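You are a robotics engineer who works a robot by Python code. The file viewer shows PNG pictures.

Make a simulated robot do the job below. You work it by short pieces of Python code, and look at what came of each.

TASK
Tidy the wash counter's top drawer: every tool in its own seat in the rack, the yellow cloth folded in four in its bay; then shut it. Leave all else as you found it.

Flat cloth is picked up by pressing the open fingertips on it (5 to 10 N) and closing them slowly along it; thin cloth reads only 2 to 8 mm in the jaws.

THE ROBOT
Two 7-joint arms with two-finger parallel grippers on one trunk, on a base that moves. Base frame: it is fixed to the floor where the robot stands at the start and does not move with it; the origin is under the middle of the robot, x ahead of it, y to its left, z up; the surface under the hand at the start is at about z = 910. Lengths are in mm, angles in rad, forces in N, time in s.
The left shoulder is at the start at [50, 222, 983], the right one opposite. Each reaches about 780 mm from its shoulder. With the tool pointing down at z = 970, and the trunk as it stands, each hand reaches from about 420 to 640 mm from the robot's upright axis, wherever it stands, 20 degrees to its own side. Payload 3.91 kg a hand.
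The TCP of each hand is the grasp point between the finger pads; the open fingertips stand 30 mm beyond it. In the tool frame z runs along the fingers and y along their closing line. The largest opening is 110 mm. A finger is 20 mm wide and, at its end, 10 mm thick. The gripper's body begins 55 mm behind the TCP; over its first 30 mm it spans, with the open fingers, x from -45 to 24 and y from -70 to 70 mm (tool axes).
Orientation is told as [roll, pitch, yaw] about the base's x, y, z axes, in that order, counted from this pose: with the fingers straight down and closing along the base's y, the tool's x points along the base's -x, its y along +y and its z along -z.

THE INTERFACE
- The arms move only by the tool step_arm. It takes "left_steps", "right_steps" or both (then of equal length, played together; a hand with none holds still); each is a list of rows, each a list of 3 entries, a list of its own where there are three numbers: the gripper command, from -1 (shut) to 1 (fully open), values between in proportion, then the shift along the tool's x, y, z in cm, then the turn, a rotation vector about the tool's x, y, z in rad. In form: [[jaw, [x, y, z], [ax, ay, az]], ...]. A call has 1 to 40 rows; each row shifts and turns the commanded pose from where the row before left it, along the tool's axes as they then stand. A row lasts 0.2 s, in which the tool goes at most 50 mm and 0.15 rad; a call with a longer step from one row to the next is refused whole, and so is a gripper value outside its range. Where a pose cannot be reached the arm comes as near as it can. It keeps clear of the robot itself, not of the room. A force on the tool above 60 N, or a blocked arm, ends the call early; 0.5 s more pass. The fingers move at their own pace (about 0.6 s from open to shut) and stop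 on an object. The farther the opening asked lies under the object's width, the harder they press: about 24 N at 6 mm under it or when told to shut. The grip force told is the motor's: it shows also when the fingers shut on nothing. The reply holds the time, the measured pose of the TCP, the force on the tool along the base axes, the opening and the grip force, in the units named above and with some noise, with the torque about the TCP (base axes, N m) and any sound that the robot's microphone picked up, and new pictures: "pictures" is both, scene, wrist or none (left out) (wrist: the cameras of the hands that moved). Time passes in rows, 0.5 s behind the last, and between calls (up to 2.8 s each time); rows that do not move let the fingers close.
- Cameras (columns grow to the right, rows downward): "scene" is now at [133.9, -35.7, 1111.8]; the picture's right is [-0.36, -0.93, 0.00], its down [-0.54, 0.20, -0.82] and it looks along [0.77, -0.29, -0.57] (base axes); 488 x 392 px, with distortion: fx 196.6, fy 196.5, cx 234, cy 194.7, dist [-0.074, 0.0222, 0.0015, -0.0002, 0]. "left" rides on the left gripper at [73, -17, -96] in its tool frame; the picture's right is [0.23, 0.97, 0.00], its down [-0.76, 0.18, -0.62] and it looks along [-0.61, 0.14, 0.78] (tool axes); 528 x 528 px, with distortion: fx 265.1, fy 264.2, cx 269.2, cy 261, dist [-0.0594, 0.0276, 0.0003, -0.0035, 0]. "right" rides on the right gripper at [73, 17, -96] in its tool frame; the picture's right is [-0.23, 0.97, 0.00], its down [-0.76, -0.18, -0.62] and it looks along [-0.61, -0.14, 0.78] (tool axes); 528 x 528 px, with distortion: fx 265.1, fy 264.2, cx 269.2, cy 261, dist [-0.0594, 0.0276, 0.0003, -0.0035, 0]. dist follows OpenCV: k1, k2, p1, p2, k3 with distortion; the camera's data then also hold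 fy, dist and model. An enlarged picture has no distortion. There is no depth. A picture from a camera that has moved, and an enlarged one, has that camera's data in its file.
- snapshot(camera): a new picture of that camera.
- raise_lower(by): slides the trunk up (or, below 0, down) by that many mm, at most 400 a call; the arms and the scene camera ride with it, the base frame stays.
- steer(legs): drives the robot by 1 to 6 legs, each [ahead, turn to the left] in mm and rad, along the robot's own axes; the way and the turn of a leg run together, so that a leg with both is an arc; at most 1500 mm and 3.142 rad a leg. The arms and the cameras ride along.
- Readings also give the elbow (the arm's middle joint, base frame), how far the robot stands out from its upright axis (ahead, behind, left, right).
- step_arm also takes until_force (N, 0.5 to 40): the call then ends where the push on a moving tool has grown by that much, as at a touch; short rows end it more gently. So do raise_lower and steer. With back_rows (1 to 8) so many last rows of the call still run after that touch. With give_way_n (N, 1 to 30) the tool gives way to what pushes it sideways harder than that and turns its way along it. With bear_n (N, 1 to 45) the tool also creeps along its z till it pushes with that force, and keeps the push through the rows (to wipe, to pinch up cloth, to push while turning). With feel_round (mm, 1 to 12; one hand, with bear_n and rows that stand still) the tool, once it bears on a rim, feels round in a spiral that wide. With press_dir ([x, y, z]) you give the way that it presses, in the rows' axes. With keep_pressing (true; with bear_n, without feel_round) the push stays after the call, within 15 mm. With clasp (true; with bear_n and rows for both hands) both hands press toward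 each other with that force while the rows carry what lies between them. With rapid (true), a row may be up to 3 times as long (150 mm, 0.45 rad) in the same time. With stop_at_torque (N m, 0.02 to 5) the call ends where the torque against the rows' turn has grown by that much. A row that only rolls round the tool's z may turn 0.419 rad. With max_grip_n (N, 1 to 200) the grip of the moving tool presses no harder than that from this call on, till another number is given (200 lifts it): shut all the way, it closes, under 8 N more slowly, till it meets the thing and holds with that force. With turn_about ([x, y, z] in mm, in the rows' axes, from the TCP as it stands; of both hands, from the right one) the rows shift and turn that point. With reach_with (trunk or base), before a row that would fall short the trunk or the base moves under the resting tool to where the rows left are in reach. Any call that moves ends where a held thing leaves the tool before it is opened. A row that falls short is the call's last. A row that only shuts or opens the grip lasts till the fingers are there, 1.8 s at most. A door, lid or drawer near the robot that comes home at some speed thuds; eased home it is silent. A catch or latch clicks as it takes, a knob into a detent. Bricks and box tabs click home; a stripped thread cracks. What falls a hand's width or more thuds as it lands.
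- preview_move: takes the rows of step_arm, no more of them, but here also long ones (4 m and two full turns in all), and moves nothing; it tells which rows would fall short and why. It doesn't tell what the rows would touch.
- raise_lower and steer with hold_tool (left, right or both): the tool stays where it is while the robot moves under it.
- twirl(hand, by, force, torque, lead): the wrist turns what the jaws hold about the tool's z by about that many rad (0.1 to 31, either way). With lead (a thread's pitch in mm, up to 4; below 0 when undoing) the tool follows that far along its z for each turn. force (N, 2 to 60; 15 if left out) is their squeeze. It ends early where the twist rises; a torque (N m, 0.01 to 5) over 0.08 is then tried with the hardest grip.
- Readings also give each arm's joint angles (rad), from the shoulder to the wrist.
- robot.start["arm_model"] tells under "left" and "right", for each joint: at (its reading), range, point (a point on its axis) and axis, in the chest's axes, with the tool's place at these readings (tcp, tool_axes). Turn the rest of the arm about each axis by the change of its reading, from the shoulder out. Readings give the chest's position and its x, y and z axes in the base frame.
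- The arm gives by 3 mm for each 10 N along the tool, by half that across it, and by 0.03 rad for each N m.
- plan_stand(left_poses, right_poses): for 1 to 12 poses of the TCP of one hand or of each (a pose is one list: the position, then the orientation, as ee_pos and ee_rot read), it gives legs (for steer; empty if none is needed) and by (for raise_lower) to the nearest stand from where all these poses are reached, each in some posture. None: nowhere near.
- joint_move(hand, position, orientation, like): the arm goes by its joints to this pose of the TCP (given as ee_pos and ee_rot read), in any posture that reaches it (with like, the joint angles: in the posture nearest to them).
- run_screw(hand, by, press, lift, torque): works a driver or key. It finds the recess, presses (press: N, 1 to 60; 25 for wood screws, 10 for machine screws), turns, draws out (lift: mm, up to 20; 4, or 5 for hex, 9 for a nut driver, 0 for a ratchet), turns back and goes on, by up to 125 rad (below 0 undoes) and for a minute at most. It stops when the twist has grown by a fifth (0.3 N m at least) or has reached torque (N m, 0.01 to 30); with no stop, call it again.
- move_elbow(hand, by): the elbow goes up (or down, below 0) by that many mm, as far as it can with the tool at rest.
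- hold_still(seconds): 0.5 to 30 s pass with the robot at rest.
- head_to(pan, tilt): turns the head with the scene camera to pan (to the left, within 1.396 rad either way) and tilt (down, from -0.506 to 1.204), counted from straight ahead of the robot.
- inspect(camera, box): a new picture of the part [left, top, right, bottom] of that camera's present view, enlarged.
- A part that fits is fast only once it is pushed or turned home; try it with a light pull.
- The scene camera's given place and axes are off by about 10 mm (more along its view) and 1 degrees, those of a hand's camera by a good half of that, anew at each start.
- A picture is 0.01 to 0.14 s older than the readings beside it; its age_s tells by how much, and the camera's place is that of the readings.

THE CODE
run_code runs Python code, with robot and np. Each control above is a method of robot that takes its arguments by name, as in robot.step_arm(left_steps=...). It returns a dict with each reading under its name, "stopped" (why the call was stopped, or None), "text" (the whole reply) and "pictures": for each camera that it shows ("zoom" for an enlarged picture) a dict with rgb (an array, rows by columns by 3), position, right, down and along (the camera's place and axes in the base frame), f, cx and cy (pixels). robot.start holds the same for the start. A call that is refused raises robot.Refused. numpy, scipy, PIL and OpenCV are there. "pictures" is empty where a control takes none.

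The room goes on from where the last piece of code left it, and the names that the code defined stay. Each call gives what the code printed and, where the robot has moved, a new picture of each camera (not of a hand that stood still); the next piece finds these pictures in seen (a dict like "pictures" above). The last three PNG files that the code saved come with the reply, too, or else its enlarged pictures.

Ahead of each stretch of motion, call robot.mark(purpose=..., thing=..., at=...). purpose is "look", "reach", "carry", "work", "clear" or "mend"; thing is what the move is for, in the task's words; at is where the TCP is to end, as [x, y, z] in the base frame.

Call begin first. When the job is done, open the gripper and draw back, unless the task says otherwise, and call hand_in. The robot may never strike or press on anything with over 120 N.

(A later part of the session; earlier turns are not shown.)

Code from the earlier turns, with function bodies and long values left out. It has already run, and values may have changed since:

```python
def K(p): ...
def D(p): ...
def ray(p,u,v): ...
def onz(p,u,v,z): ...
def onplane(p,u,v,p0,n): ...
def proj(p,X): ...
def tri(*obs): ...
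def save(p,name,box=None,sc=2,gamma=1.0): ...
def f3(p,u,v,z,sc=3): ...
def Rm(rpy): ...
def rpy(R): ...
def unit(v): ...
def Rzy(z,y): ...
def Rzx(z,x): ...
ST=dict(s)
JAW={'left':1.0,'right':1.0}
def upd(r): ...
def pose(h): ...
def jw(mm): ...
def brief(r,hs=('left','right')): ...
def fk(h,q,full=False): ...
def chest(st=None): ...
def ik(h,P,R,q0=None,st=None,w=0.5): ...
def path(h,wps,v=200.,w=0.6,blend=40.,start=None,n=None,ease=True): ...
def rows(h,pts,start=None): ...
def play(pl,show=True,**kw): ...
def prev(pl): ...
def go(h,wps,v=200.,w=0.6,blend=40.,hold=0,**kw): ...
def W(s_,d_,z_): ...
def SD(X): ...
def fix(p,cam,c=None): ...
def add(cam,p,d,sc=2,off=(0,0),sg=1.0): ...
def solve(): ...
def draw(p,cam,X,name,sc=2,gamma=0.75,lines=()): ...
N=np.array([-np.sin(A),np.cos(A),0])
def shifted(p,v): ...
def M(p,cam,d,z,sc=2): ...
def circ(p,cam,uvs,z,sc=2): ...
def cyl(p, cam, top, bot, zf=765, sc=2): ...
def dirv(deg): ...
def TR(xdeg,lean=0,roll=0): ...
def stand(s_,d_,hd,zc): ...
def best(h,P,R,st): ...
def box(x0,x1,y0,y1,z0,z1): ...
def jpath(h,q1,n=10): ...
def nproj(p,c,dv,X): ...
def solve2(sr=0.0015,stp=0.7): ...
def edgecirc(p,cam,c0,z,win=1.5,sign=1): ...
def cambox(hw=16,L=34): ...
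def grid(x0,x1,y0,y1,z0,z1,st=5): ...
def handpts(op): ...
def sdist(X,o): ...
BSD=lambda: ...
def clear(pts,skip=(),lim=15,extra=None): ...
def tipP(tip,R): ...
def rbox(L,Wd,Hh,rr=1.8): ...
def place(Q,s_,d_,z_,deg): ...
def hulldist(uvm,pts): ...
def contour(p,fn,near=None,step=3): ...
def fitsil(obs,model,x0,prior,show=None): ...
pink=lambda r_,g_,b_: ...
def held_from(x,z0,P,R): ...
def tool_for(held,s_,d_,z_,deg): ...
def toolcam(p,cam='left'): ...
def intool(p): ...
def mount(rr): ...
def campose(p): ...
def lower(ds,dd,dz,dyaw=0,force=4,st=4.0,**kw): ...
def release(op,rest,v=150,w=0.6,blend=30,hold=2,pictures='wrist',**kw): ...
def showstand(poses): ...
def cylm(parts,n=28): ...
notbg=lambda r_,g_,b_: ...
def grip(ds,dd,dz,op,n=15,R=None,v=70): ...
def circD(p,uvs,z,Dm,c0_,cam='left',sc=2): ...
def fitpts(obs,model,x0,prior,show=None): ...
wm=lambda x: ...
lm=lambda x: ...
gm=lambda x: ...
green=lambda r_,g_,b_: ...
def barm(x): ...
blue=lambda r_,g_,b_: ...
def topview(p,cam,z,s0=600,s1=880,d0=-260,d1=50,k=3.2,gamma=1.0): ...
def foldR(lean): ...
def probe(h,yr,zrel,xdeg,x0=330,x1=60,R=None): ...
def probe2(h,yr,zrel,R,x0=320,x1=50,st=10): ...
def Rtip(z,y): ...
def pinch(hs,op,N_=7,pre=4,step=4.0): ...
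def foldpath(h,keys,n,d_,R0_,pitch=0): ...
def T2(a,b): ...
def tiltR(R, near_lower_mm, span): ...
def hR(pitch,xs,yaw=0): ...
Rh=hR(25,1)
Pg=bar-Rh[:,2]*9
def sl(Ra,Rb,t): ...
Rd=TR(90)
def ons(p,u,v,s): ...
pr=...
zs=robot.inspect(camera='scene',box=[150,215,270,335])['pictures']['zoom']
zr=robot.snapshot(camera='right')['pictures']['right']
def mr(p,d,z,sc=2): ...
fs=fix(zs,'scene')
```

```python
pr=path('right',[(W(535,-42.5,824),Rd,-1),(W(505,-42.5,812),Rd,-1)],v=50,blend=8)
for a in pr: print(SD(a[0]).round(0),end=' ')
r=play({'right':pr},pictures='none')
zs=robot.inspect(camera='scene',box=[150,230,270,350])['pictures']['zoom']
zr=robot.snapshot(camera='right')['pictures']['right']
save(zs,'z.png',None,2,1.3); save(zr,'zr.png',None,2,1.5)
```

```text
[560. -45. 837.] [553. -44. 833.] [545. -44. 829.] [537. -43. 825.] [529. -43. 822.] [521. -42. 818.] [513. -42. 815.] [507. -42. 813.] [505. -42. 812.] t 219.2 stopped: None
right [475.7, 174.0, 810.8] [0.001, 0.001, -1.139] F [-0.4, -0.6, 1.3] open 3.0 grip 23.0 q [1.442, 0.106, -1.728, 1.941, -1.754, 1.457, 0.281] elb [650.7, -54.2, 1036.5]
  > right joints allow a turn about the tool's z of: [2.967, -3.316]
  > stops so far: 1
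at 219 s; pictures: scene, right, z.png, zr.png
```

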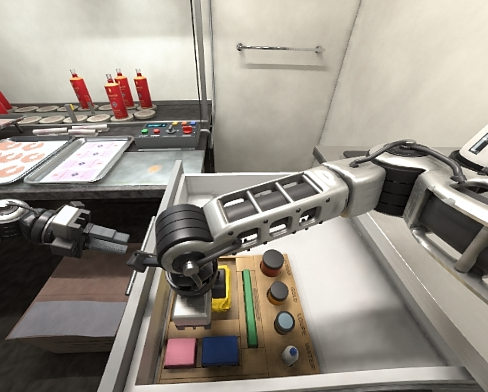

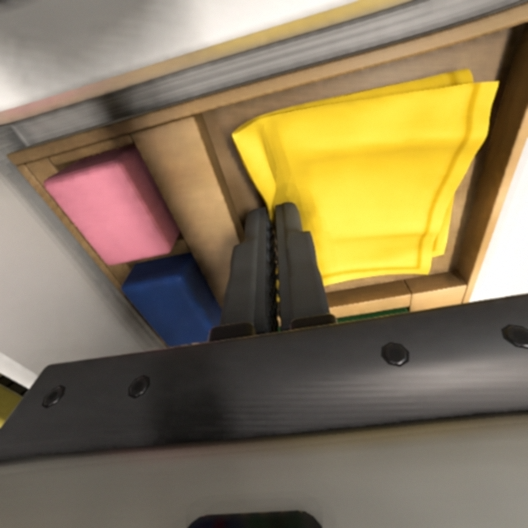

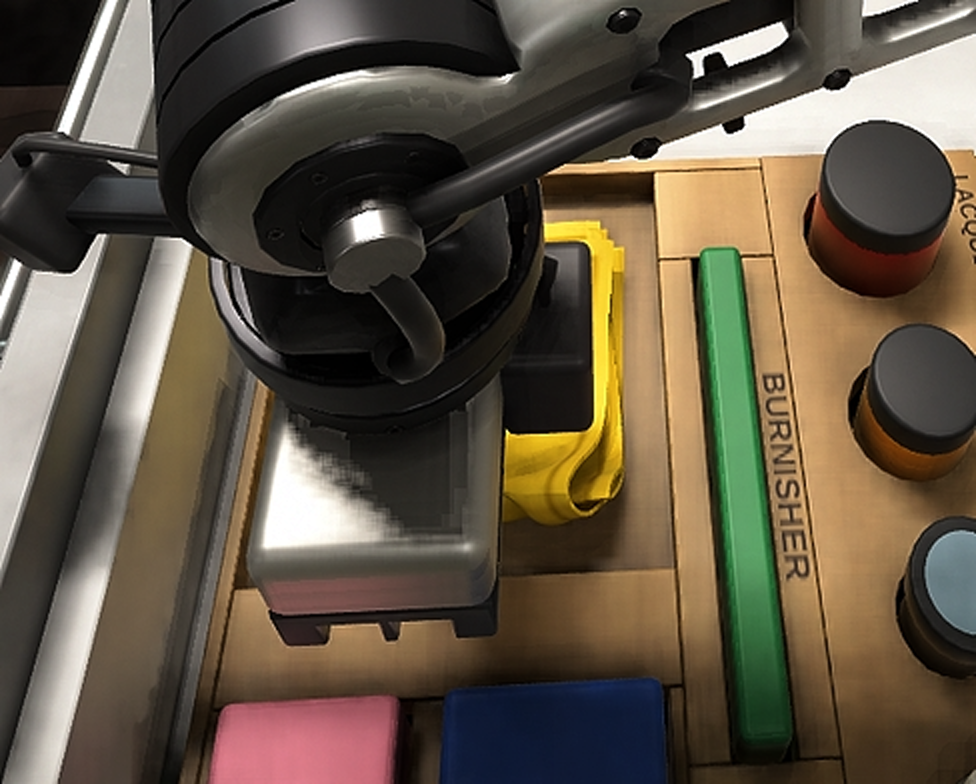

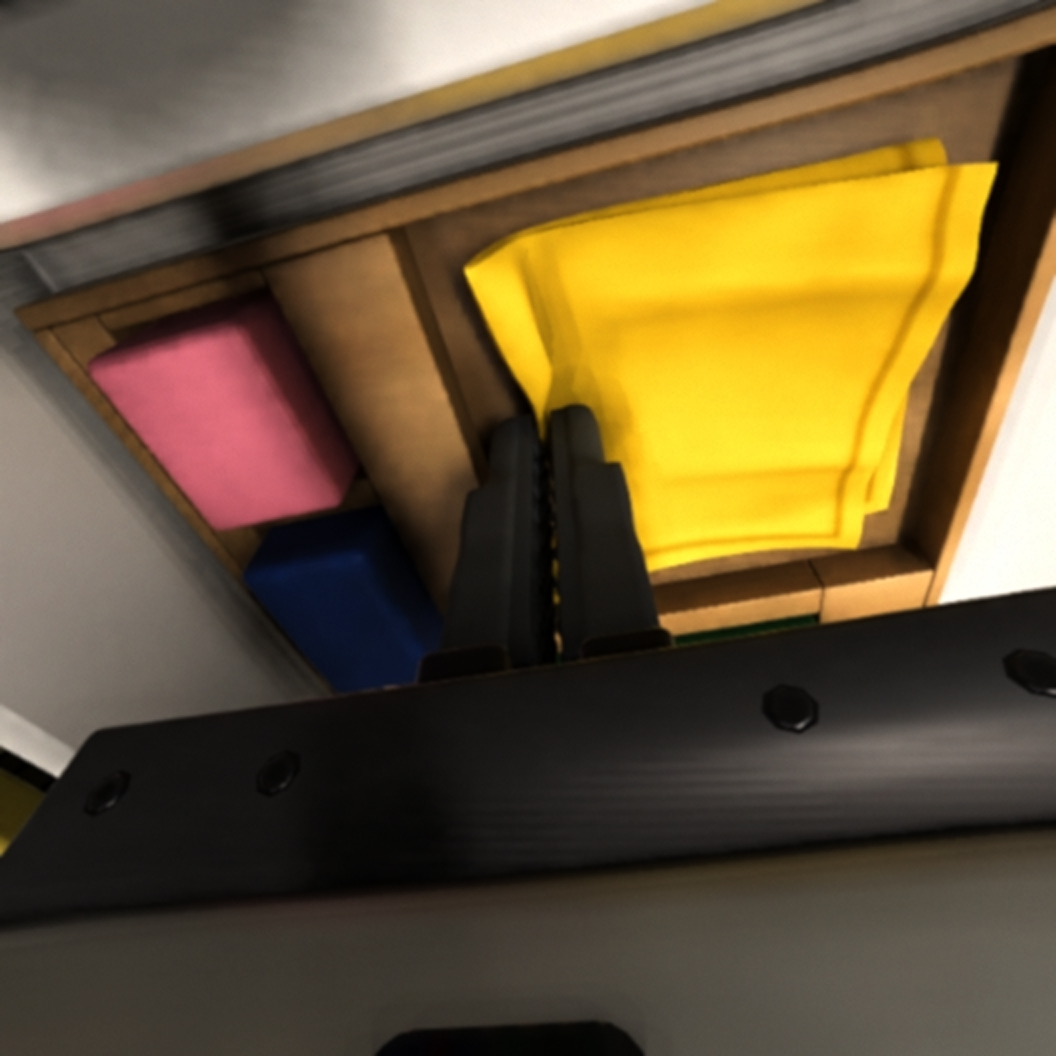

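```python
robot.mark(purpose='clear',thing='yellow cloth',at=W(508,-42.5,865).tolist())
P0,R0=pose('right')
pr=[(P0,Rd,jw(11)),(P0,Rd,jw(11))]+path('right',[(W(506,-42.5,828),Rd,jw(12)),(W(508,-42.5,865),Rd,jw(12))],v=80,blend=5,n=6)
pr=[(p,R_,max(j,jw(11))) for p,R_,j in pr]
r=play({'right':pr},pictures='none')
zs=robot.inspect(camera='scene',box=[150,230,270,350])['pictures']['zoom']
zr=robot.inspect(camera='right',box=[150,30,470,350])['pictures']['zoom']
save(zs,'z.png',None,2,1.3); save(zr,'zr.png',None,2,1.5)
```

```text
Traceback (most recent call last):
  File "code130", line 6, in <module>
    r=play({'right':pr},pictures='none')
  File "code6", line 80, in play
    r=upd(robot.step_arm(**a,**kw))
          ~~~~~~~~~~~~~~^^^^^^^^^^
Refused: row 1 steps farther than a row can; nothing moved
at 219 s; pictures: scene
```

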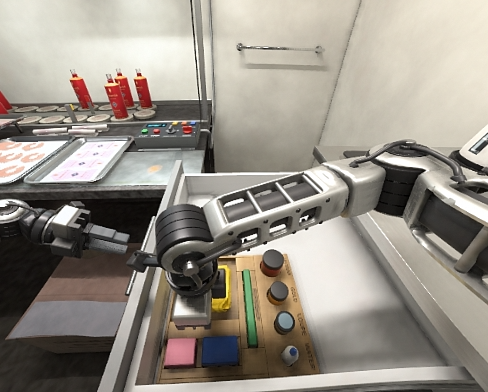

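```python
import types
for nm,f in list(globals().items()):
    if isinstance(f,types.FunctionType):
        names=set(f.__code__.co_names)
        for c in f.__code__.co_consts:
            if isinstance(c,types.CodeType): names|=set(c.co_names)
        if names&{'R0','P0'}: print(nm,names&{'R0','P0'})
import dis
dis.dis(pose)
```

```text
Rm {'R0'}
rpy {'R0'}
probe {'R0'}
 16           RESUME                   0
              LOAD_GLOBAL              0 (np)
              LOAD_ATTR                3 (array + NULL|self)
              LOAD_GLOBAL              4 (ST)
              LOAD_FAST                0 (h)
              LOAD_CONST               1 ('_ee_pos')
              BINARY_OP                0 (+)
              BINARY_SUBSCR
              LOAD_GLOBAL              6 (float)
              CALL                     2
              LOAD_GLOBAL              9 (Rm + NULL)
              LOAD_GLOBAL              4 (ST)
              LOAD_FAST                0 (h)
              LOAD_CONST               2 ('_ee_rot')
              BINARY_OP                0 (+)
              BINARY_SUBSCR
              CALL                     1
              BUILD_TUPLE              2
              RETURN_VALUE
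at 219 s; pictures: none, as the robot has not moved
```

```python
R0=np.diag([-1.,1.,-1.])
Pa,Ra=pose('right')
print(np.abs(Ra-Rd).max(), np.abs(pose('left')[1]-Rh).max(), SD(Pa))
assert np.abs(Ra-Rd).max()<0.02
JAW['right']=jw(11)
pr=[(Pa,Ra,jw(11)),(Pa,Ra,jw(11))]+path('right',[(W(506,-42.5,828),Rd,jw(11)),(W(508,-42.5,865),Rd,jw(11))],v=80,blend=5,n=6)
for a in pr: print(SD(a[0]).round(0),round(a[2],2),end=' ')
r=play({'right':pr},pictures='none')
zs=robot.inspect(camera='scene',box=[150,230,270,350])['pictures']['zoom']
zr=robot.inspect(camera='right',box=[150,30,470,350])['pictures']['zoom']
save(zs,'z.png',None,2,1.3); save(zr,'zr.png',None,2,1.5)
```

```text
0.0013267177006432858 0.0069039162332284465 [504.89 -40.64 810.8 ]
[505. -41. 811.] -0.8 [505. -41. 811.] -0.8 [505. -41. 817.] -0.8 [506. -42. 829.] -0.8 [507. -42. 841.] -0.8 [507. -42. 853.] -0.8 [508. -42. 861.] -0.8 [508. -42. 865.] -0.8 t 221.6 stopped: None
right [480.4, 171.5, 866.7] [0.001, 0.003, -1.139] F [0.6, 0.9, 0.2] open 11.0 grip 0.0 q [1.532, 0.126, -1.616, 1.976, -1.627, 1.538, 0.278] elb [655.9, -58.4, 1065.8]
  > right joints allow a turn about the tool's z of: [2.793, -3.142]
  > stops so far: 1
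at 222 s; pictures: scene, right, z.png, zr.png
```

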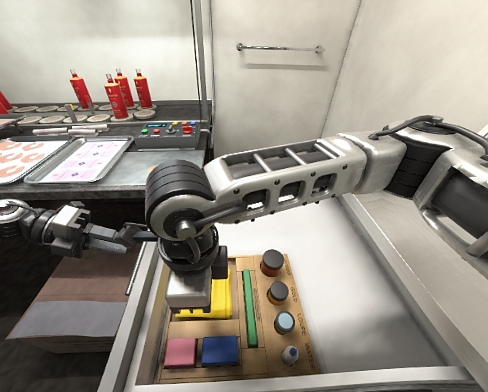

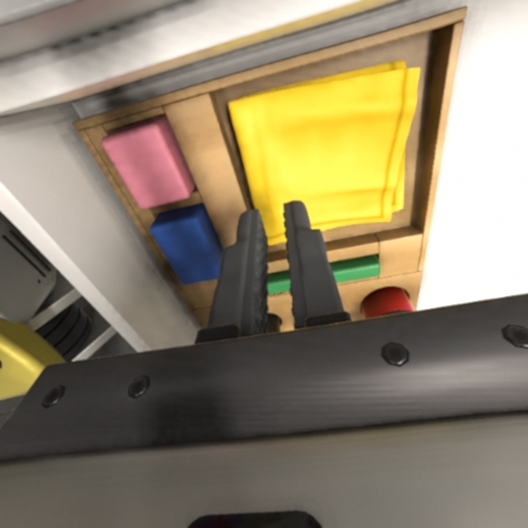

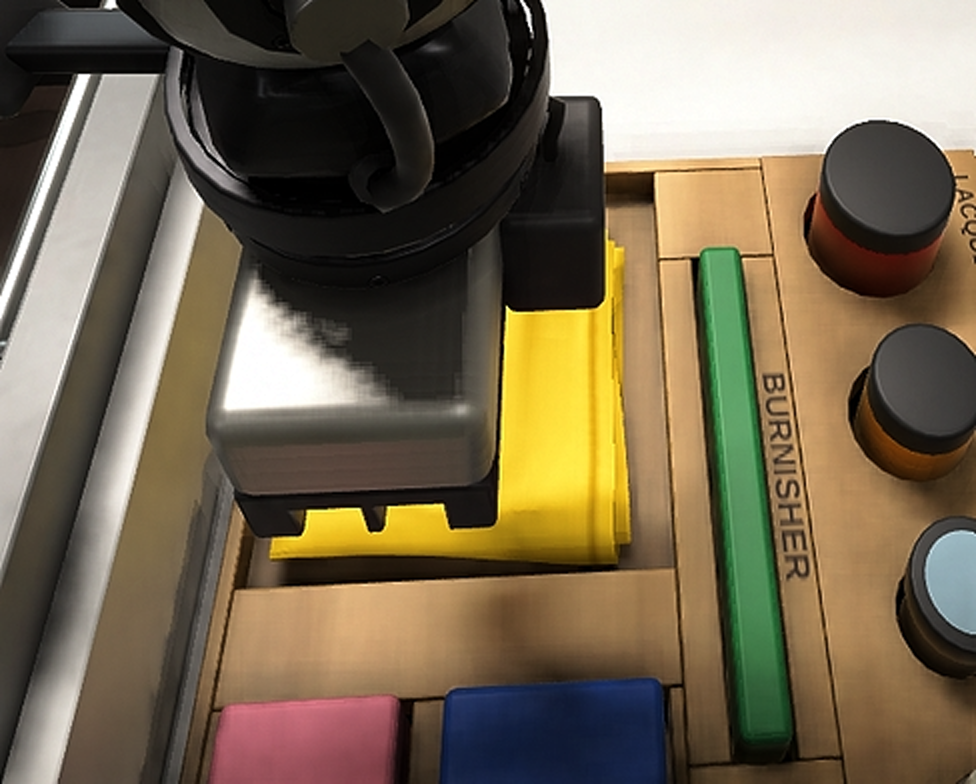

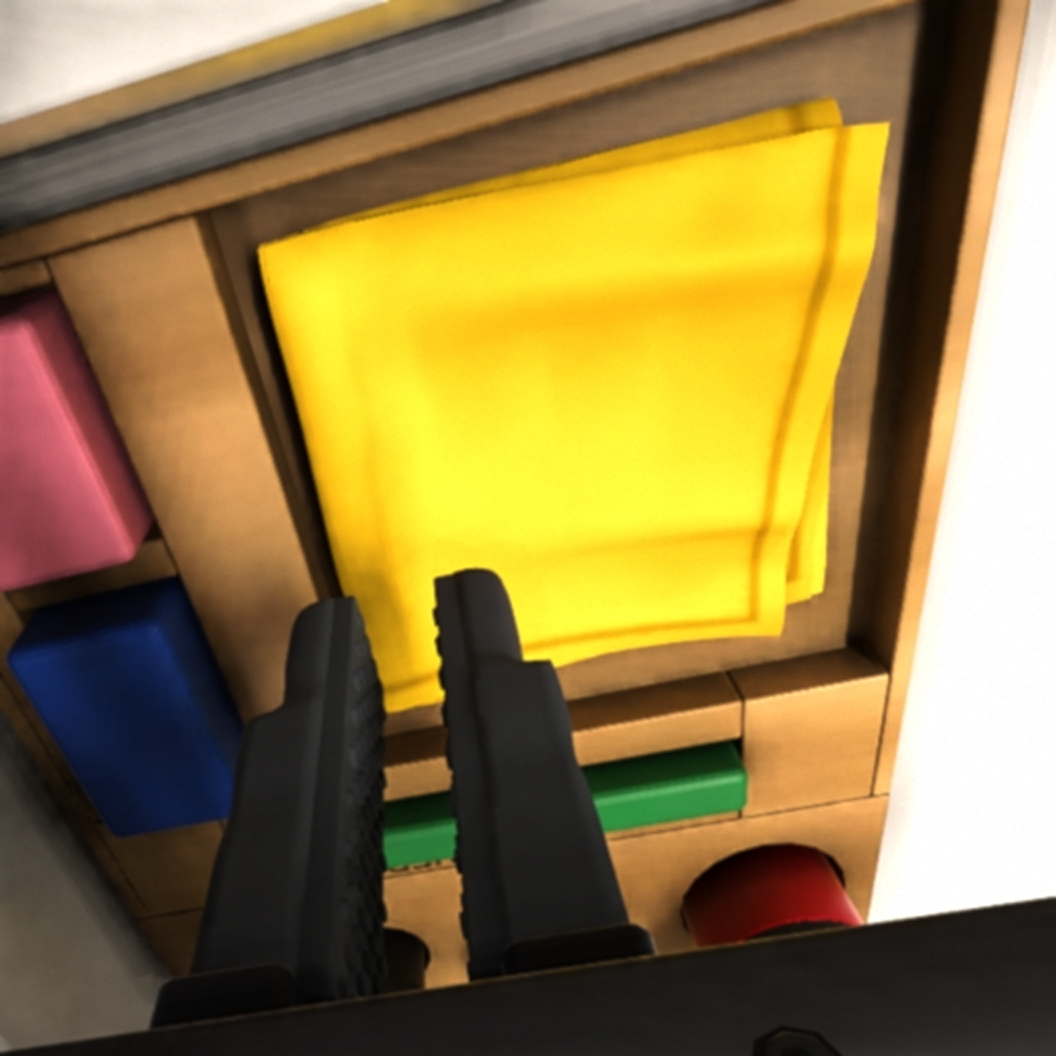

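```python
pl_=robot.inspect(camera='left',box=[150,0,430,340])['pictures']['zoom']
fl=fix(pl_,'left')
from PIL import Image, ImageDraw
def proj(p,X):
    v=np.array(X)-np.array(p['position']); zc=v@np.array(p['along'])
    return p['cx']+p['f']*(v@np.array(p['right']))/zc, p['cy']+p['f']*(v@np.array(p['down']))/zc
im=Image.fromarray(pl_['rgb']).resize((pl_['rgb'].shape[1]*2,pl_['rgb'].shape[0]*2),Image.LANCZOS); dr=ImageDraw.Draw(im)
for s_ in range(530,730,10):
    u,v=proj(fl,W(s_,101,805)); dr.ellipse([2*u-3,2*v-3,2*u+3,2*v+3],fill=(255,0,0))
im.save('bar.png')
qr=np.array(ST['right_joint angles'])
print(SD(np.array([676,-169.6,1055.3])), SD(np.array(ST['right_elbow'])))
for c in [(640,-230,1040),(680,-400,1000),(650,-330,1020)]:
    q1,ep,er,el=ik('right',W(*c),Rd,q0=qr); print(c,q1,round(ep,1),SD(el).round(0))
```

```text
[ 543.33 -436.5  1055.3 ] [ 571.53 -327.07 1065.8 ]
(640, -230, 1040) [ 1.78  0.64 -1.33  1.75 -1.33  1.89 -0.4 ] 0.0 [ 515. -472. 1134.]
(680, -400, 1000) [ 1.74  1.   -1.43  1.62 -1.47  1.84 -0.93] 0.0 [ 446. -549. 1111.]
(650, -330, 1020) [ 1.75  0.91 -1.37  1.77 -1.39  1.88 -0.67] 0.0 [ 466. -532. 1118.]
at 222 s; pictures: bar.png
```

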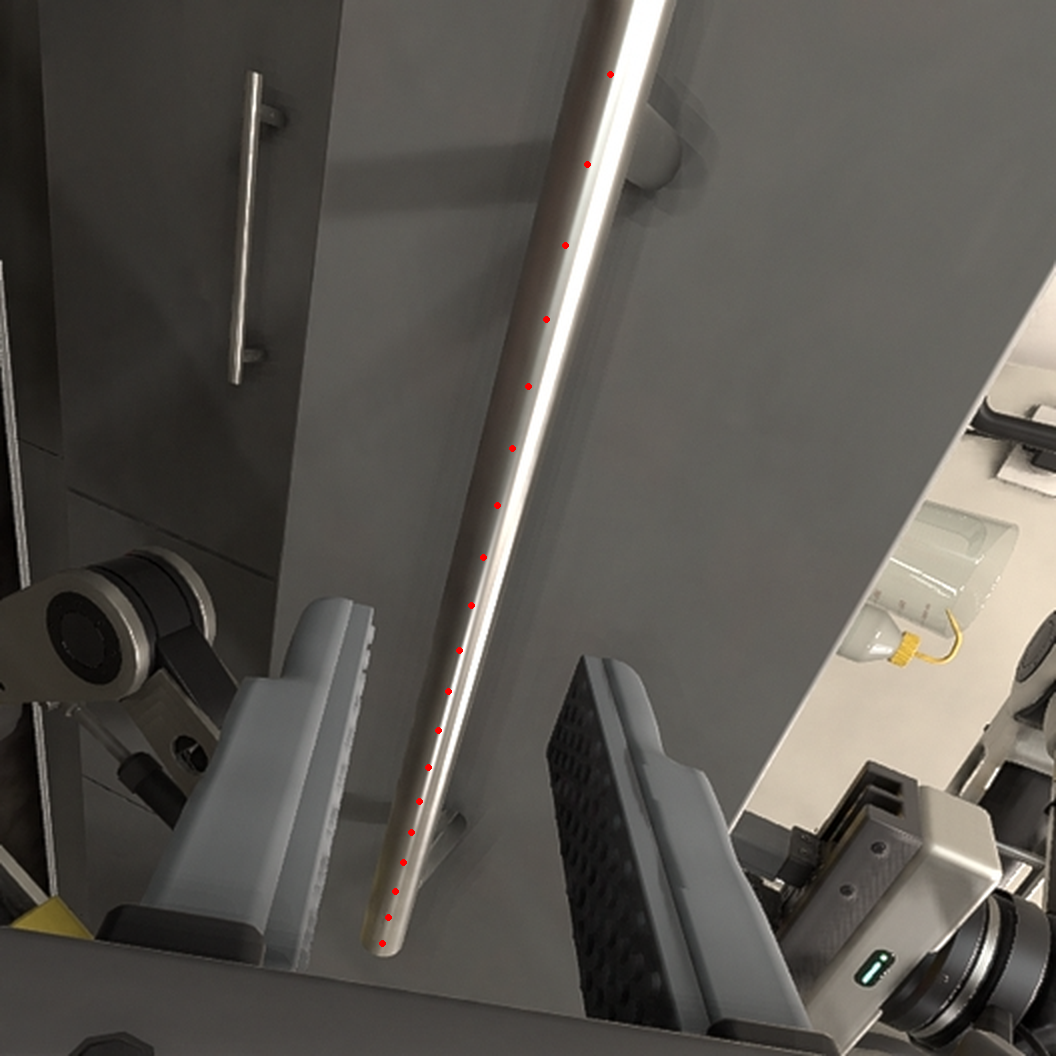

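```python
robot.mark(purpose='reach',thing='top drawer handle',at=Pg.tolist())
n=11
pr=path('right',[(W(525,-62,925),Rd,jw(35)),(W(640,-240,1040),Rd,jw(90))],v=200,blend=40,n=n)
pl=path('left',[(Pg,Rh,jw(32))],v=80,n=7)
pl+= [(Pg,Rh,jw(20)),(Pg,Rh,-1),(Pg,Rh,-1),(Pg,Rh,-1)]
print(clear(pl),clear(pr))
prev({'left':pl,'right':pr})
r=play({'left':pl,'right':pr},pictures='none')
zs=robot.inspect(camera='scene',box=[150,240,330,392])['pictures']['zoom']
zc=robot.inspect(camera='scene',box=[165,255,250,330])['pictures']['zoom']
zr=robot.snapshot(camera='right')['pictures']['right']
save(zs,'z.png',None,2,1.1); save(zc,'zc.png',None,2,1.7); save(zr,'zr.png',None,2,1.3)
```

```text
{('tip', 'front'): 6.8} {}
11 rows: every row is in reach
t 224.6 stopped: None
left [528.3, 362.2, 809.0] [1.139, -0.003, -2.714] F [-0.3, 0.7, 2.9] open 12.0 grip 23.9 q [0.508, 1.023, -0.77, 1.625, -0.899, 1.126, 0.044] elb [174.2, 500.1, 939.0]
right [679.8, 50.8, 1041.3] [-0.001, -0.001, -1.139] F [-0.8, -1.0, -0.7] open 90.0 grip 0.0 q [1.895, 0.681, -1.484, 1.754, -1.262, 1.806, -0.45] elb [656.9, -225.4, 1160.1]
  > left joints allow a turn about the tool's z of: [3.142, -3.142]
  > right joints allow a turn about the tool's z of: [3.84, -2.618]
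  > stops so far: 1
at 225 s; pictures: scene, right, left, z.png, zc.png, zr.png
```

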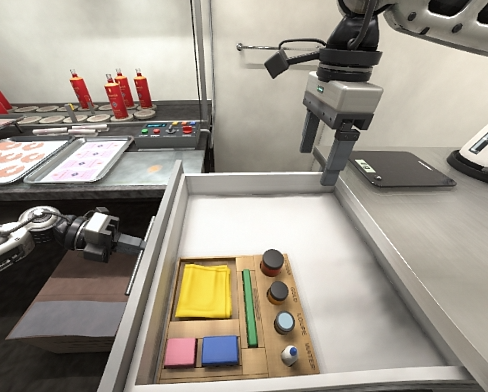

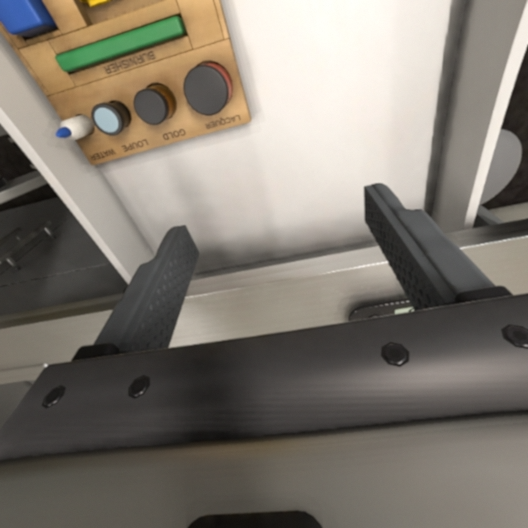

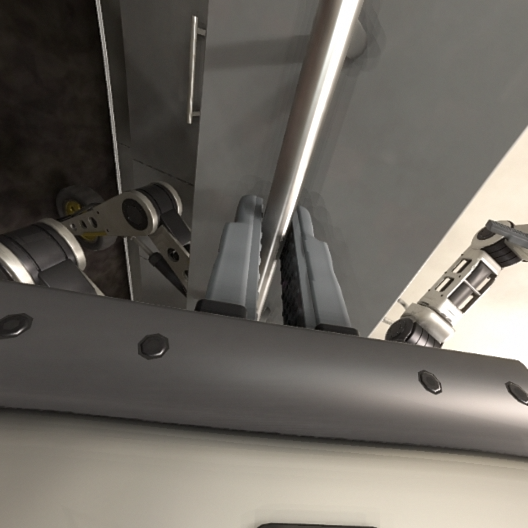

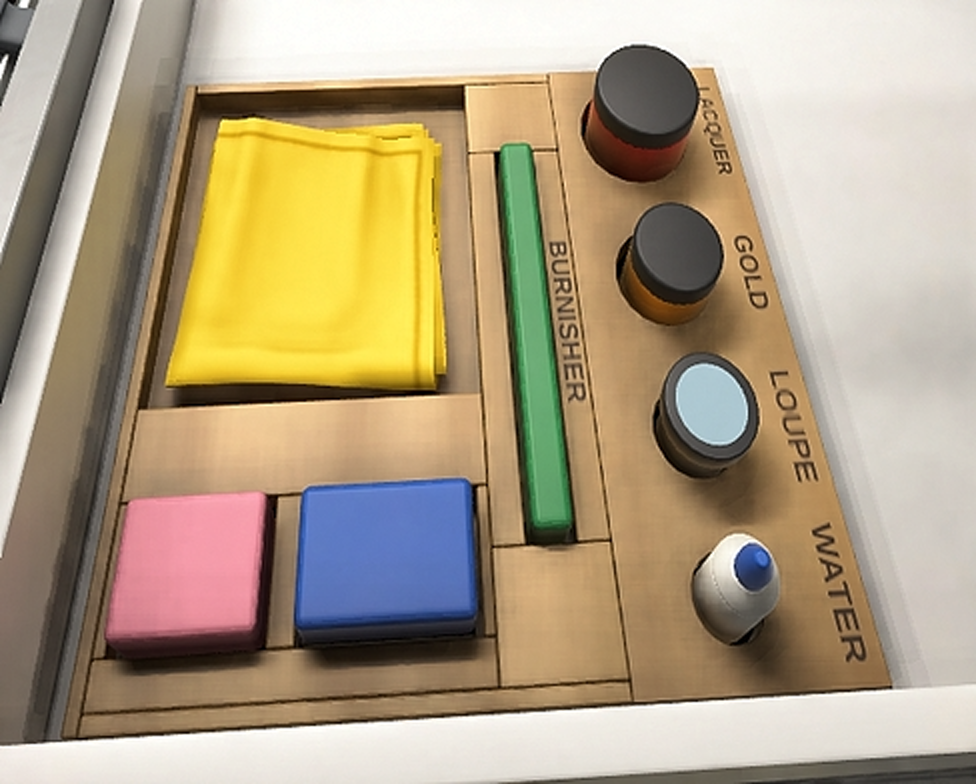

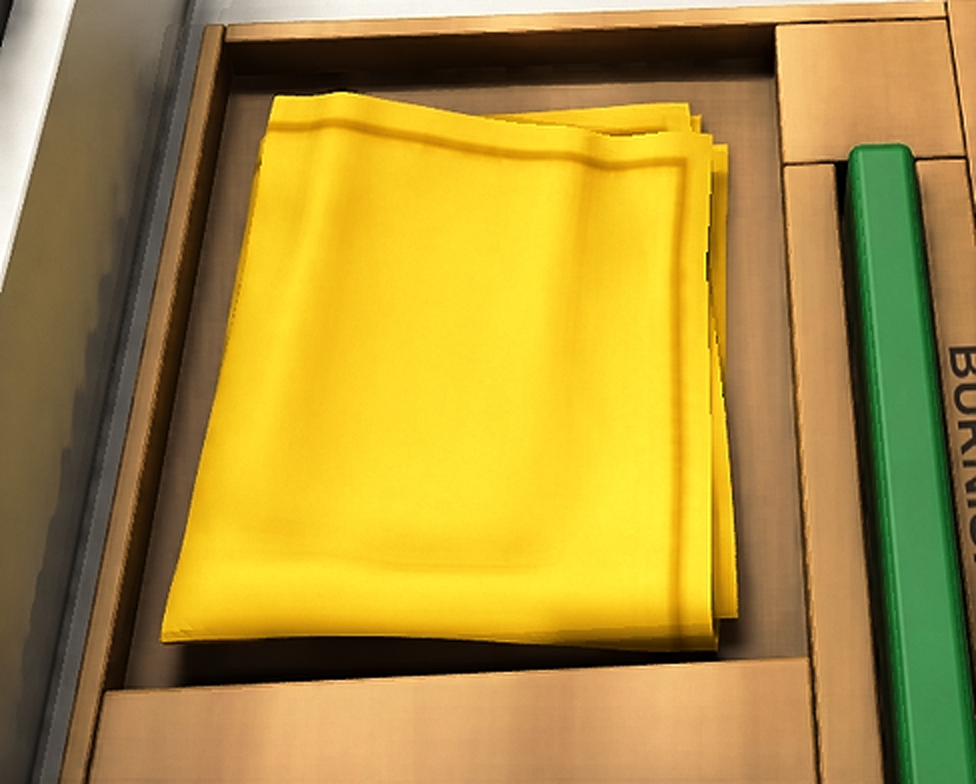

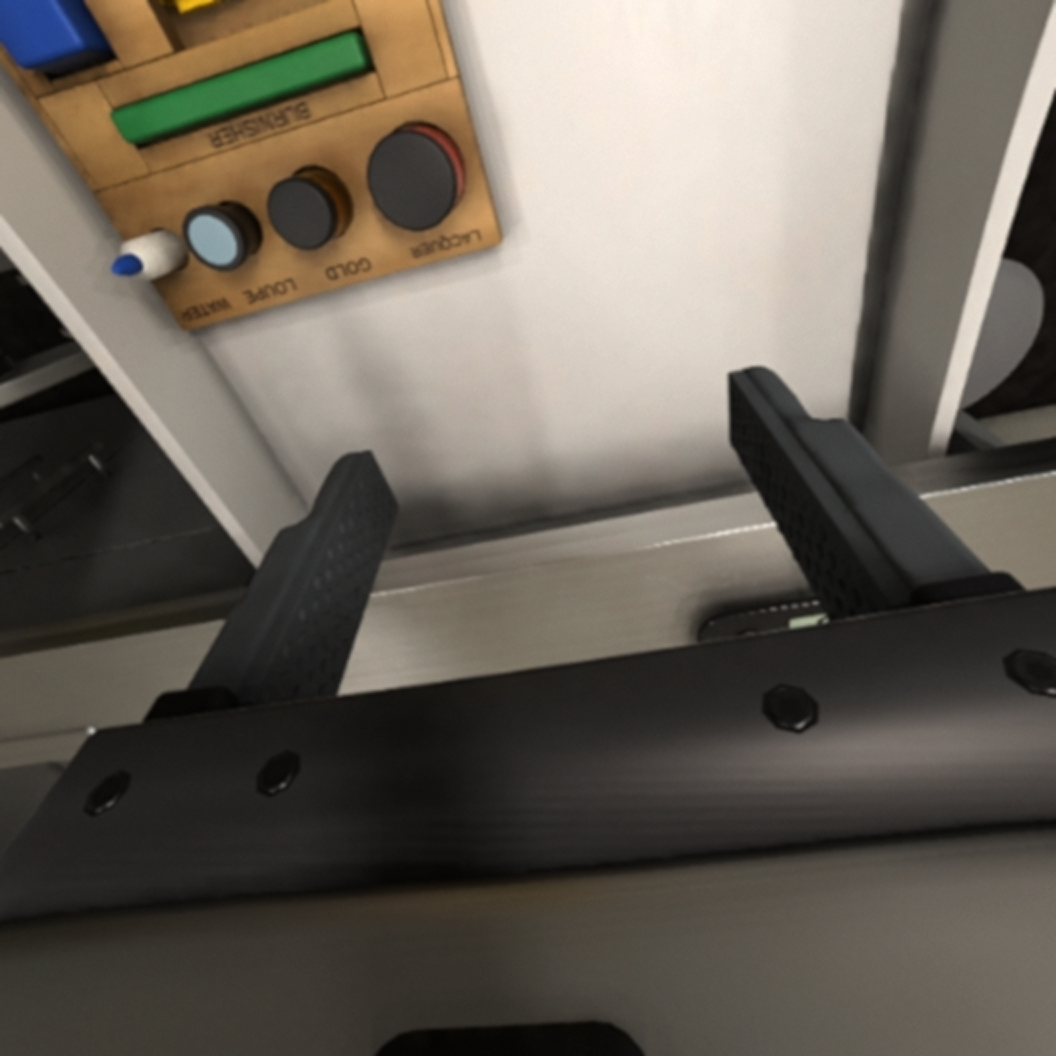

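```python
Pa,Ra=pose('left'); sa=SD(Pa); print(sa)
dist=sa[1]-(-343)
prof=np.array([.15,.35,.55,.75,.9]+[1]*13+[.9,.75,.55,.35,.2]); cum=np.cumsum(prof)/prof.sum()*dist
pl=[(Pa-N*c,Ra,-1) for c in cum]
print(len(pl),np.diff(cum).max())
prev({'left':pl})
robot.mark(purpose='work',thing='top drawer',at=W(629,-368,809).tolist())
r=play({'left':pl},pictures='none')
print(SD(pose('left')[0]), np.array(r['left_force'])@N, [l for l in r['text'].split('\n') if 'sound' in l or 'heard' in l])
```

```text
[631.3  108.38 809.  ]
23 24.464811164389516
23 rows: every row is in reach
t 229.7 stopped: None
left [715.6, -44.3, 807.9] [1.138, 0.0, -2.711] F [0.2, 5.3, 3.3] open 12.0 grip 23.8 q [0.873, -0.089, -1.258, 1.19, -1.658, 0.62, 0.794] elb [418.0, 290.2, 896.3]
  > left joints allow a turn about the tool's z of: [3.665, -2.269]
  > stops so far: 1
[ 631.66 -339.2   807.9 ] 4.731798055518589 []
at 230 s; pictures: scene, left
```

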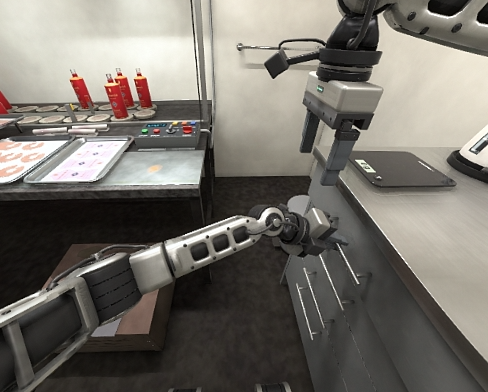

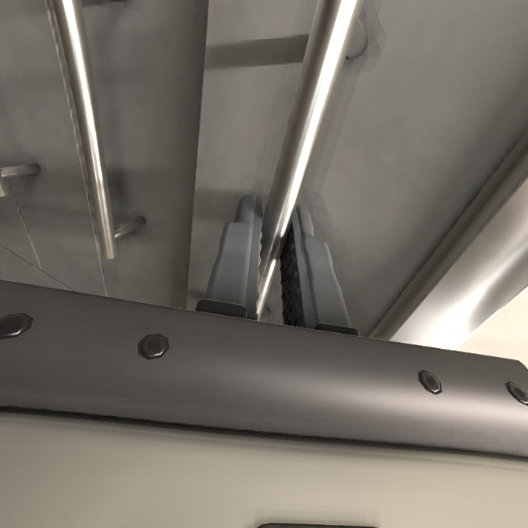

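```python
Pa,Ra=pose('left')
cum=np.cumsum([4,4.5,4.5,4,4,3,3,2.5,2.5,2,2])
pl=[(Pa-N*c,Ra,-1) for c in cum]
r=play({'left':pl},until_force=8,pictures='none')
print(SD(pose('left')[0]), np.array(r['left_force'])@N); print(r['text'][:300]); print([l for l in r['text'].split('\n') if any(w in l for w in ('sound','heard','click','thud'))])
```

```text
t 232.0 stopped: stopped in row 9 (left hand): the force on the tool changed by as much as was asked; the commanded pose now lies on the row's line, as far along as the tool got
left [726.7, -70.7, 809.2] [1.139, 0.0, -2.712] F [-0.6, 2.8, 3.1] open 12.0 grip 23.7 q [0.885, -0.185, -1.258, 1.073, -1.644, 0.607, 0.756] elb [426.6, 267.0, 898.8]
  > left joints allow a turn about the tool's z of: [3.665, -2.269]
  > heard: click
  > stops so far: 1
  > stopped in row 9 (left hand): the force on the tool changed by as much as was asked; the commanded pose now lies on the row's line, as far along as the tool got
[ 630.71 -367.82  809.2 ] 2.79461566031576
time: 232.0
left_ee_pos: [726.7, -70.7, 809.2]
left_ee_rot: [1.139, 0.0, -2.712]
left_force: [-0.6, 2.8, 3.1]
left_ft_torque: [0.07, 0.04, -0.04]
left_opening: 12.0
left_finger_force: 23.7
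left_joint angles: [0.885, -0.185, -1.258, 1.073, -1.644, 0.607, 0.756]
left_elbow: [426.6, 267.0, 898.8]
right
['heard: click']
at 232 s; pictures: scene, left
```

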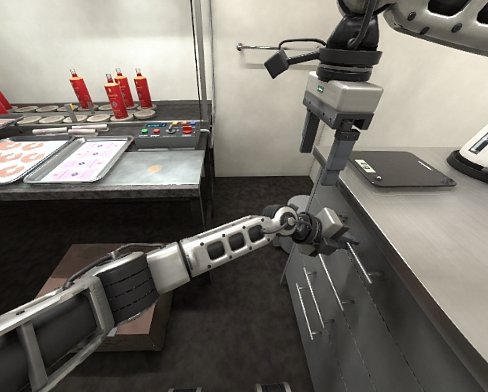

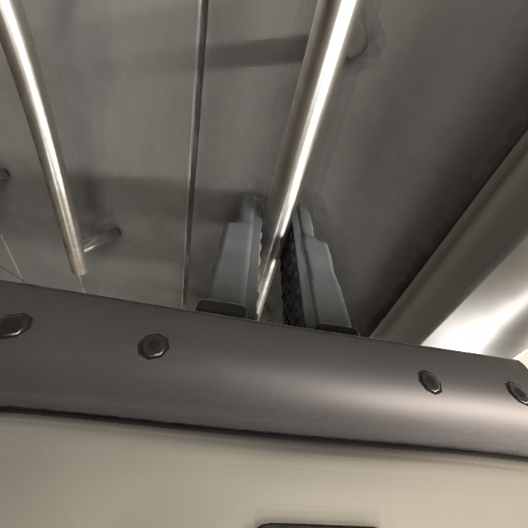

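```python
Pa,Ra=pose('left')
Pb=Pa-Ra[:,2]*110
robot.mark(purpose='clear',thing='top drawer',at=Pb.tolist())
JAW['left']=jw(30)
pl=[(Pa,Ra,jw(30)),(Pa,Ra,jw(30))]+path('left',[(Pa-Ra[:,2]*50,Ra,jw(31)),(Pb,Ra,jw(90))],v=120,blend=5,n=7)
prev({'left':pl})
r=play({'left':pl},pictures='none')
zs=robot.inspect(camera='scene',box=[270,180,440,350])['pictures']['zoom']
pl_=robot.inspect(camera='left',box=[60,0,460,340])['pictures']['zoom']
fl=fix(pl_,'left')
im=Image.fromarray((255*(pl_['rgb']/255.)**0.75).astype(np.uint8)).resize((pl_['rgb'].shape[1]*2,pl_['rgb'].shape[0]*2),Image.LANCZOS); dr=ImageDraw.Draw(im)
for s_ in range(530,730,14):
    u,v=proj(fl,W(s_,-375.8,805)); dr.ellipse([2*u-2,2*v-2,2*u+2,2*v+2],fill=(255,0,0))
im.save('bar.png'); save(zs,'z.png',None,2,0.8)
```

```text
9 rows: every row is in reach
t 234.4 stopped: None
left [683.6, 21.2, 852.4] [1.134, 0.005, -2.718] F [0.0, 0.2, 0.7] open 89.4 grip 0.1 q [0.918, 0.168, -1.229, 1.529, -1.676, 0.689, 0.956] elb [394.6, 366.2, 901.1]
  > left joints allow a turn about the tool's z of: [3.84, -2.094]
  > stops so far: 1
at 234 s; pictures: scene, left, bar.png, z.png
```

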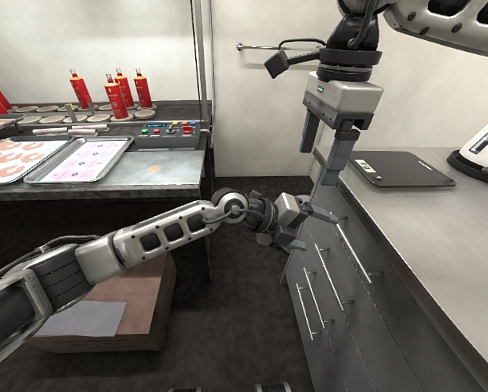

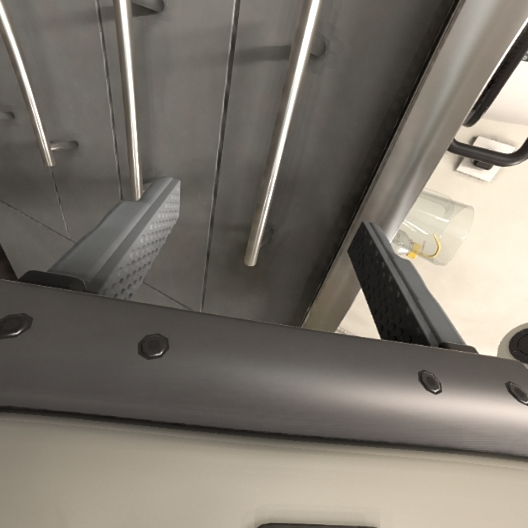

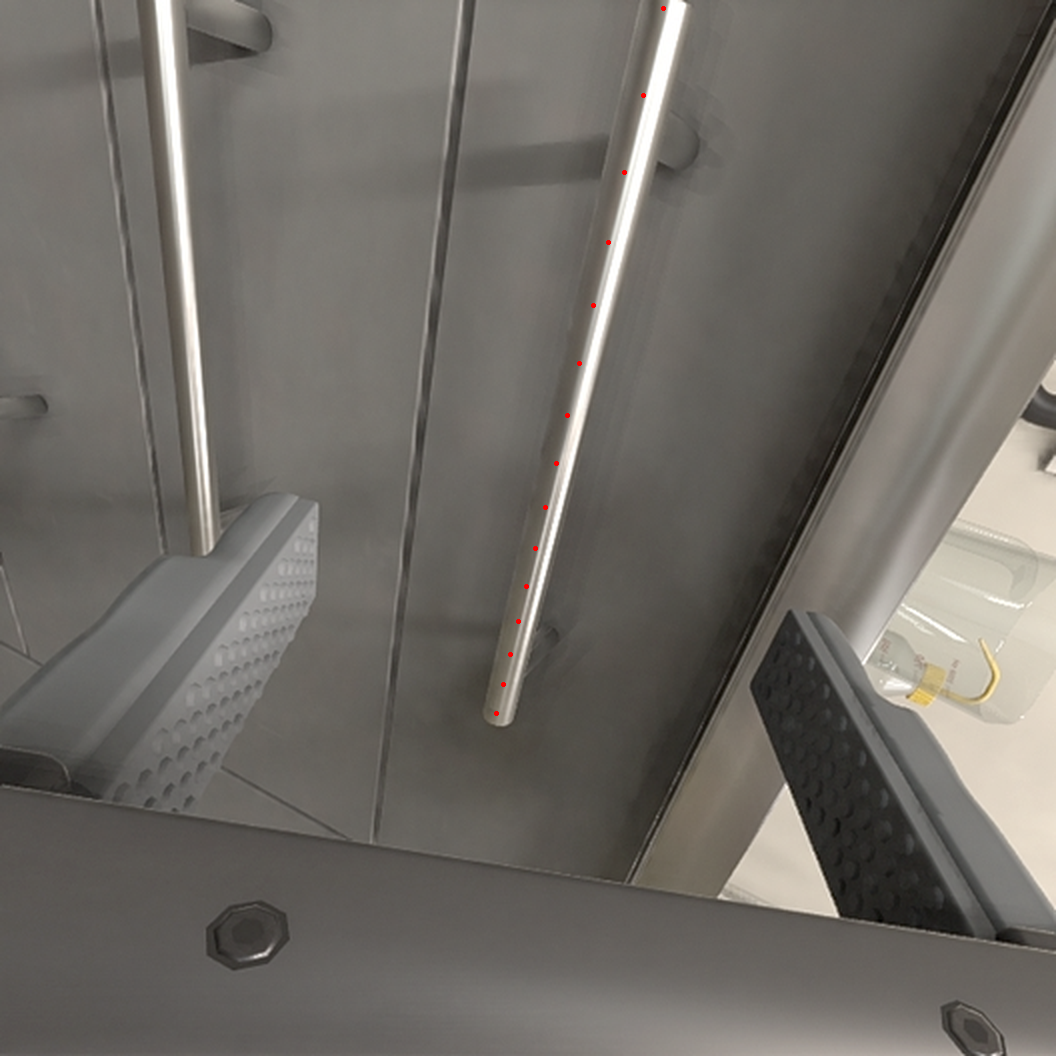

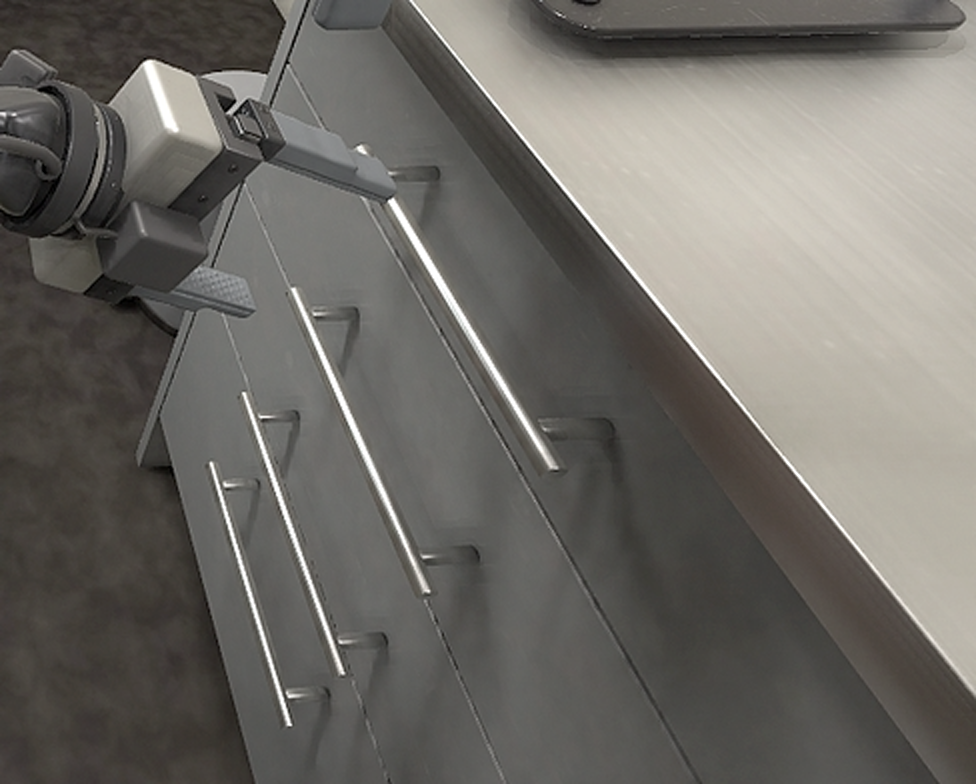

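Request:
hand_in()

```text
Handed in.
```

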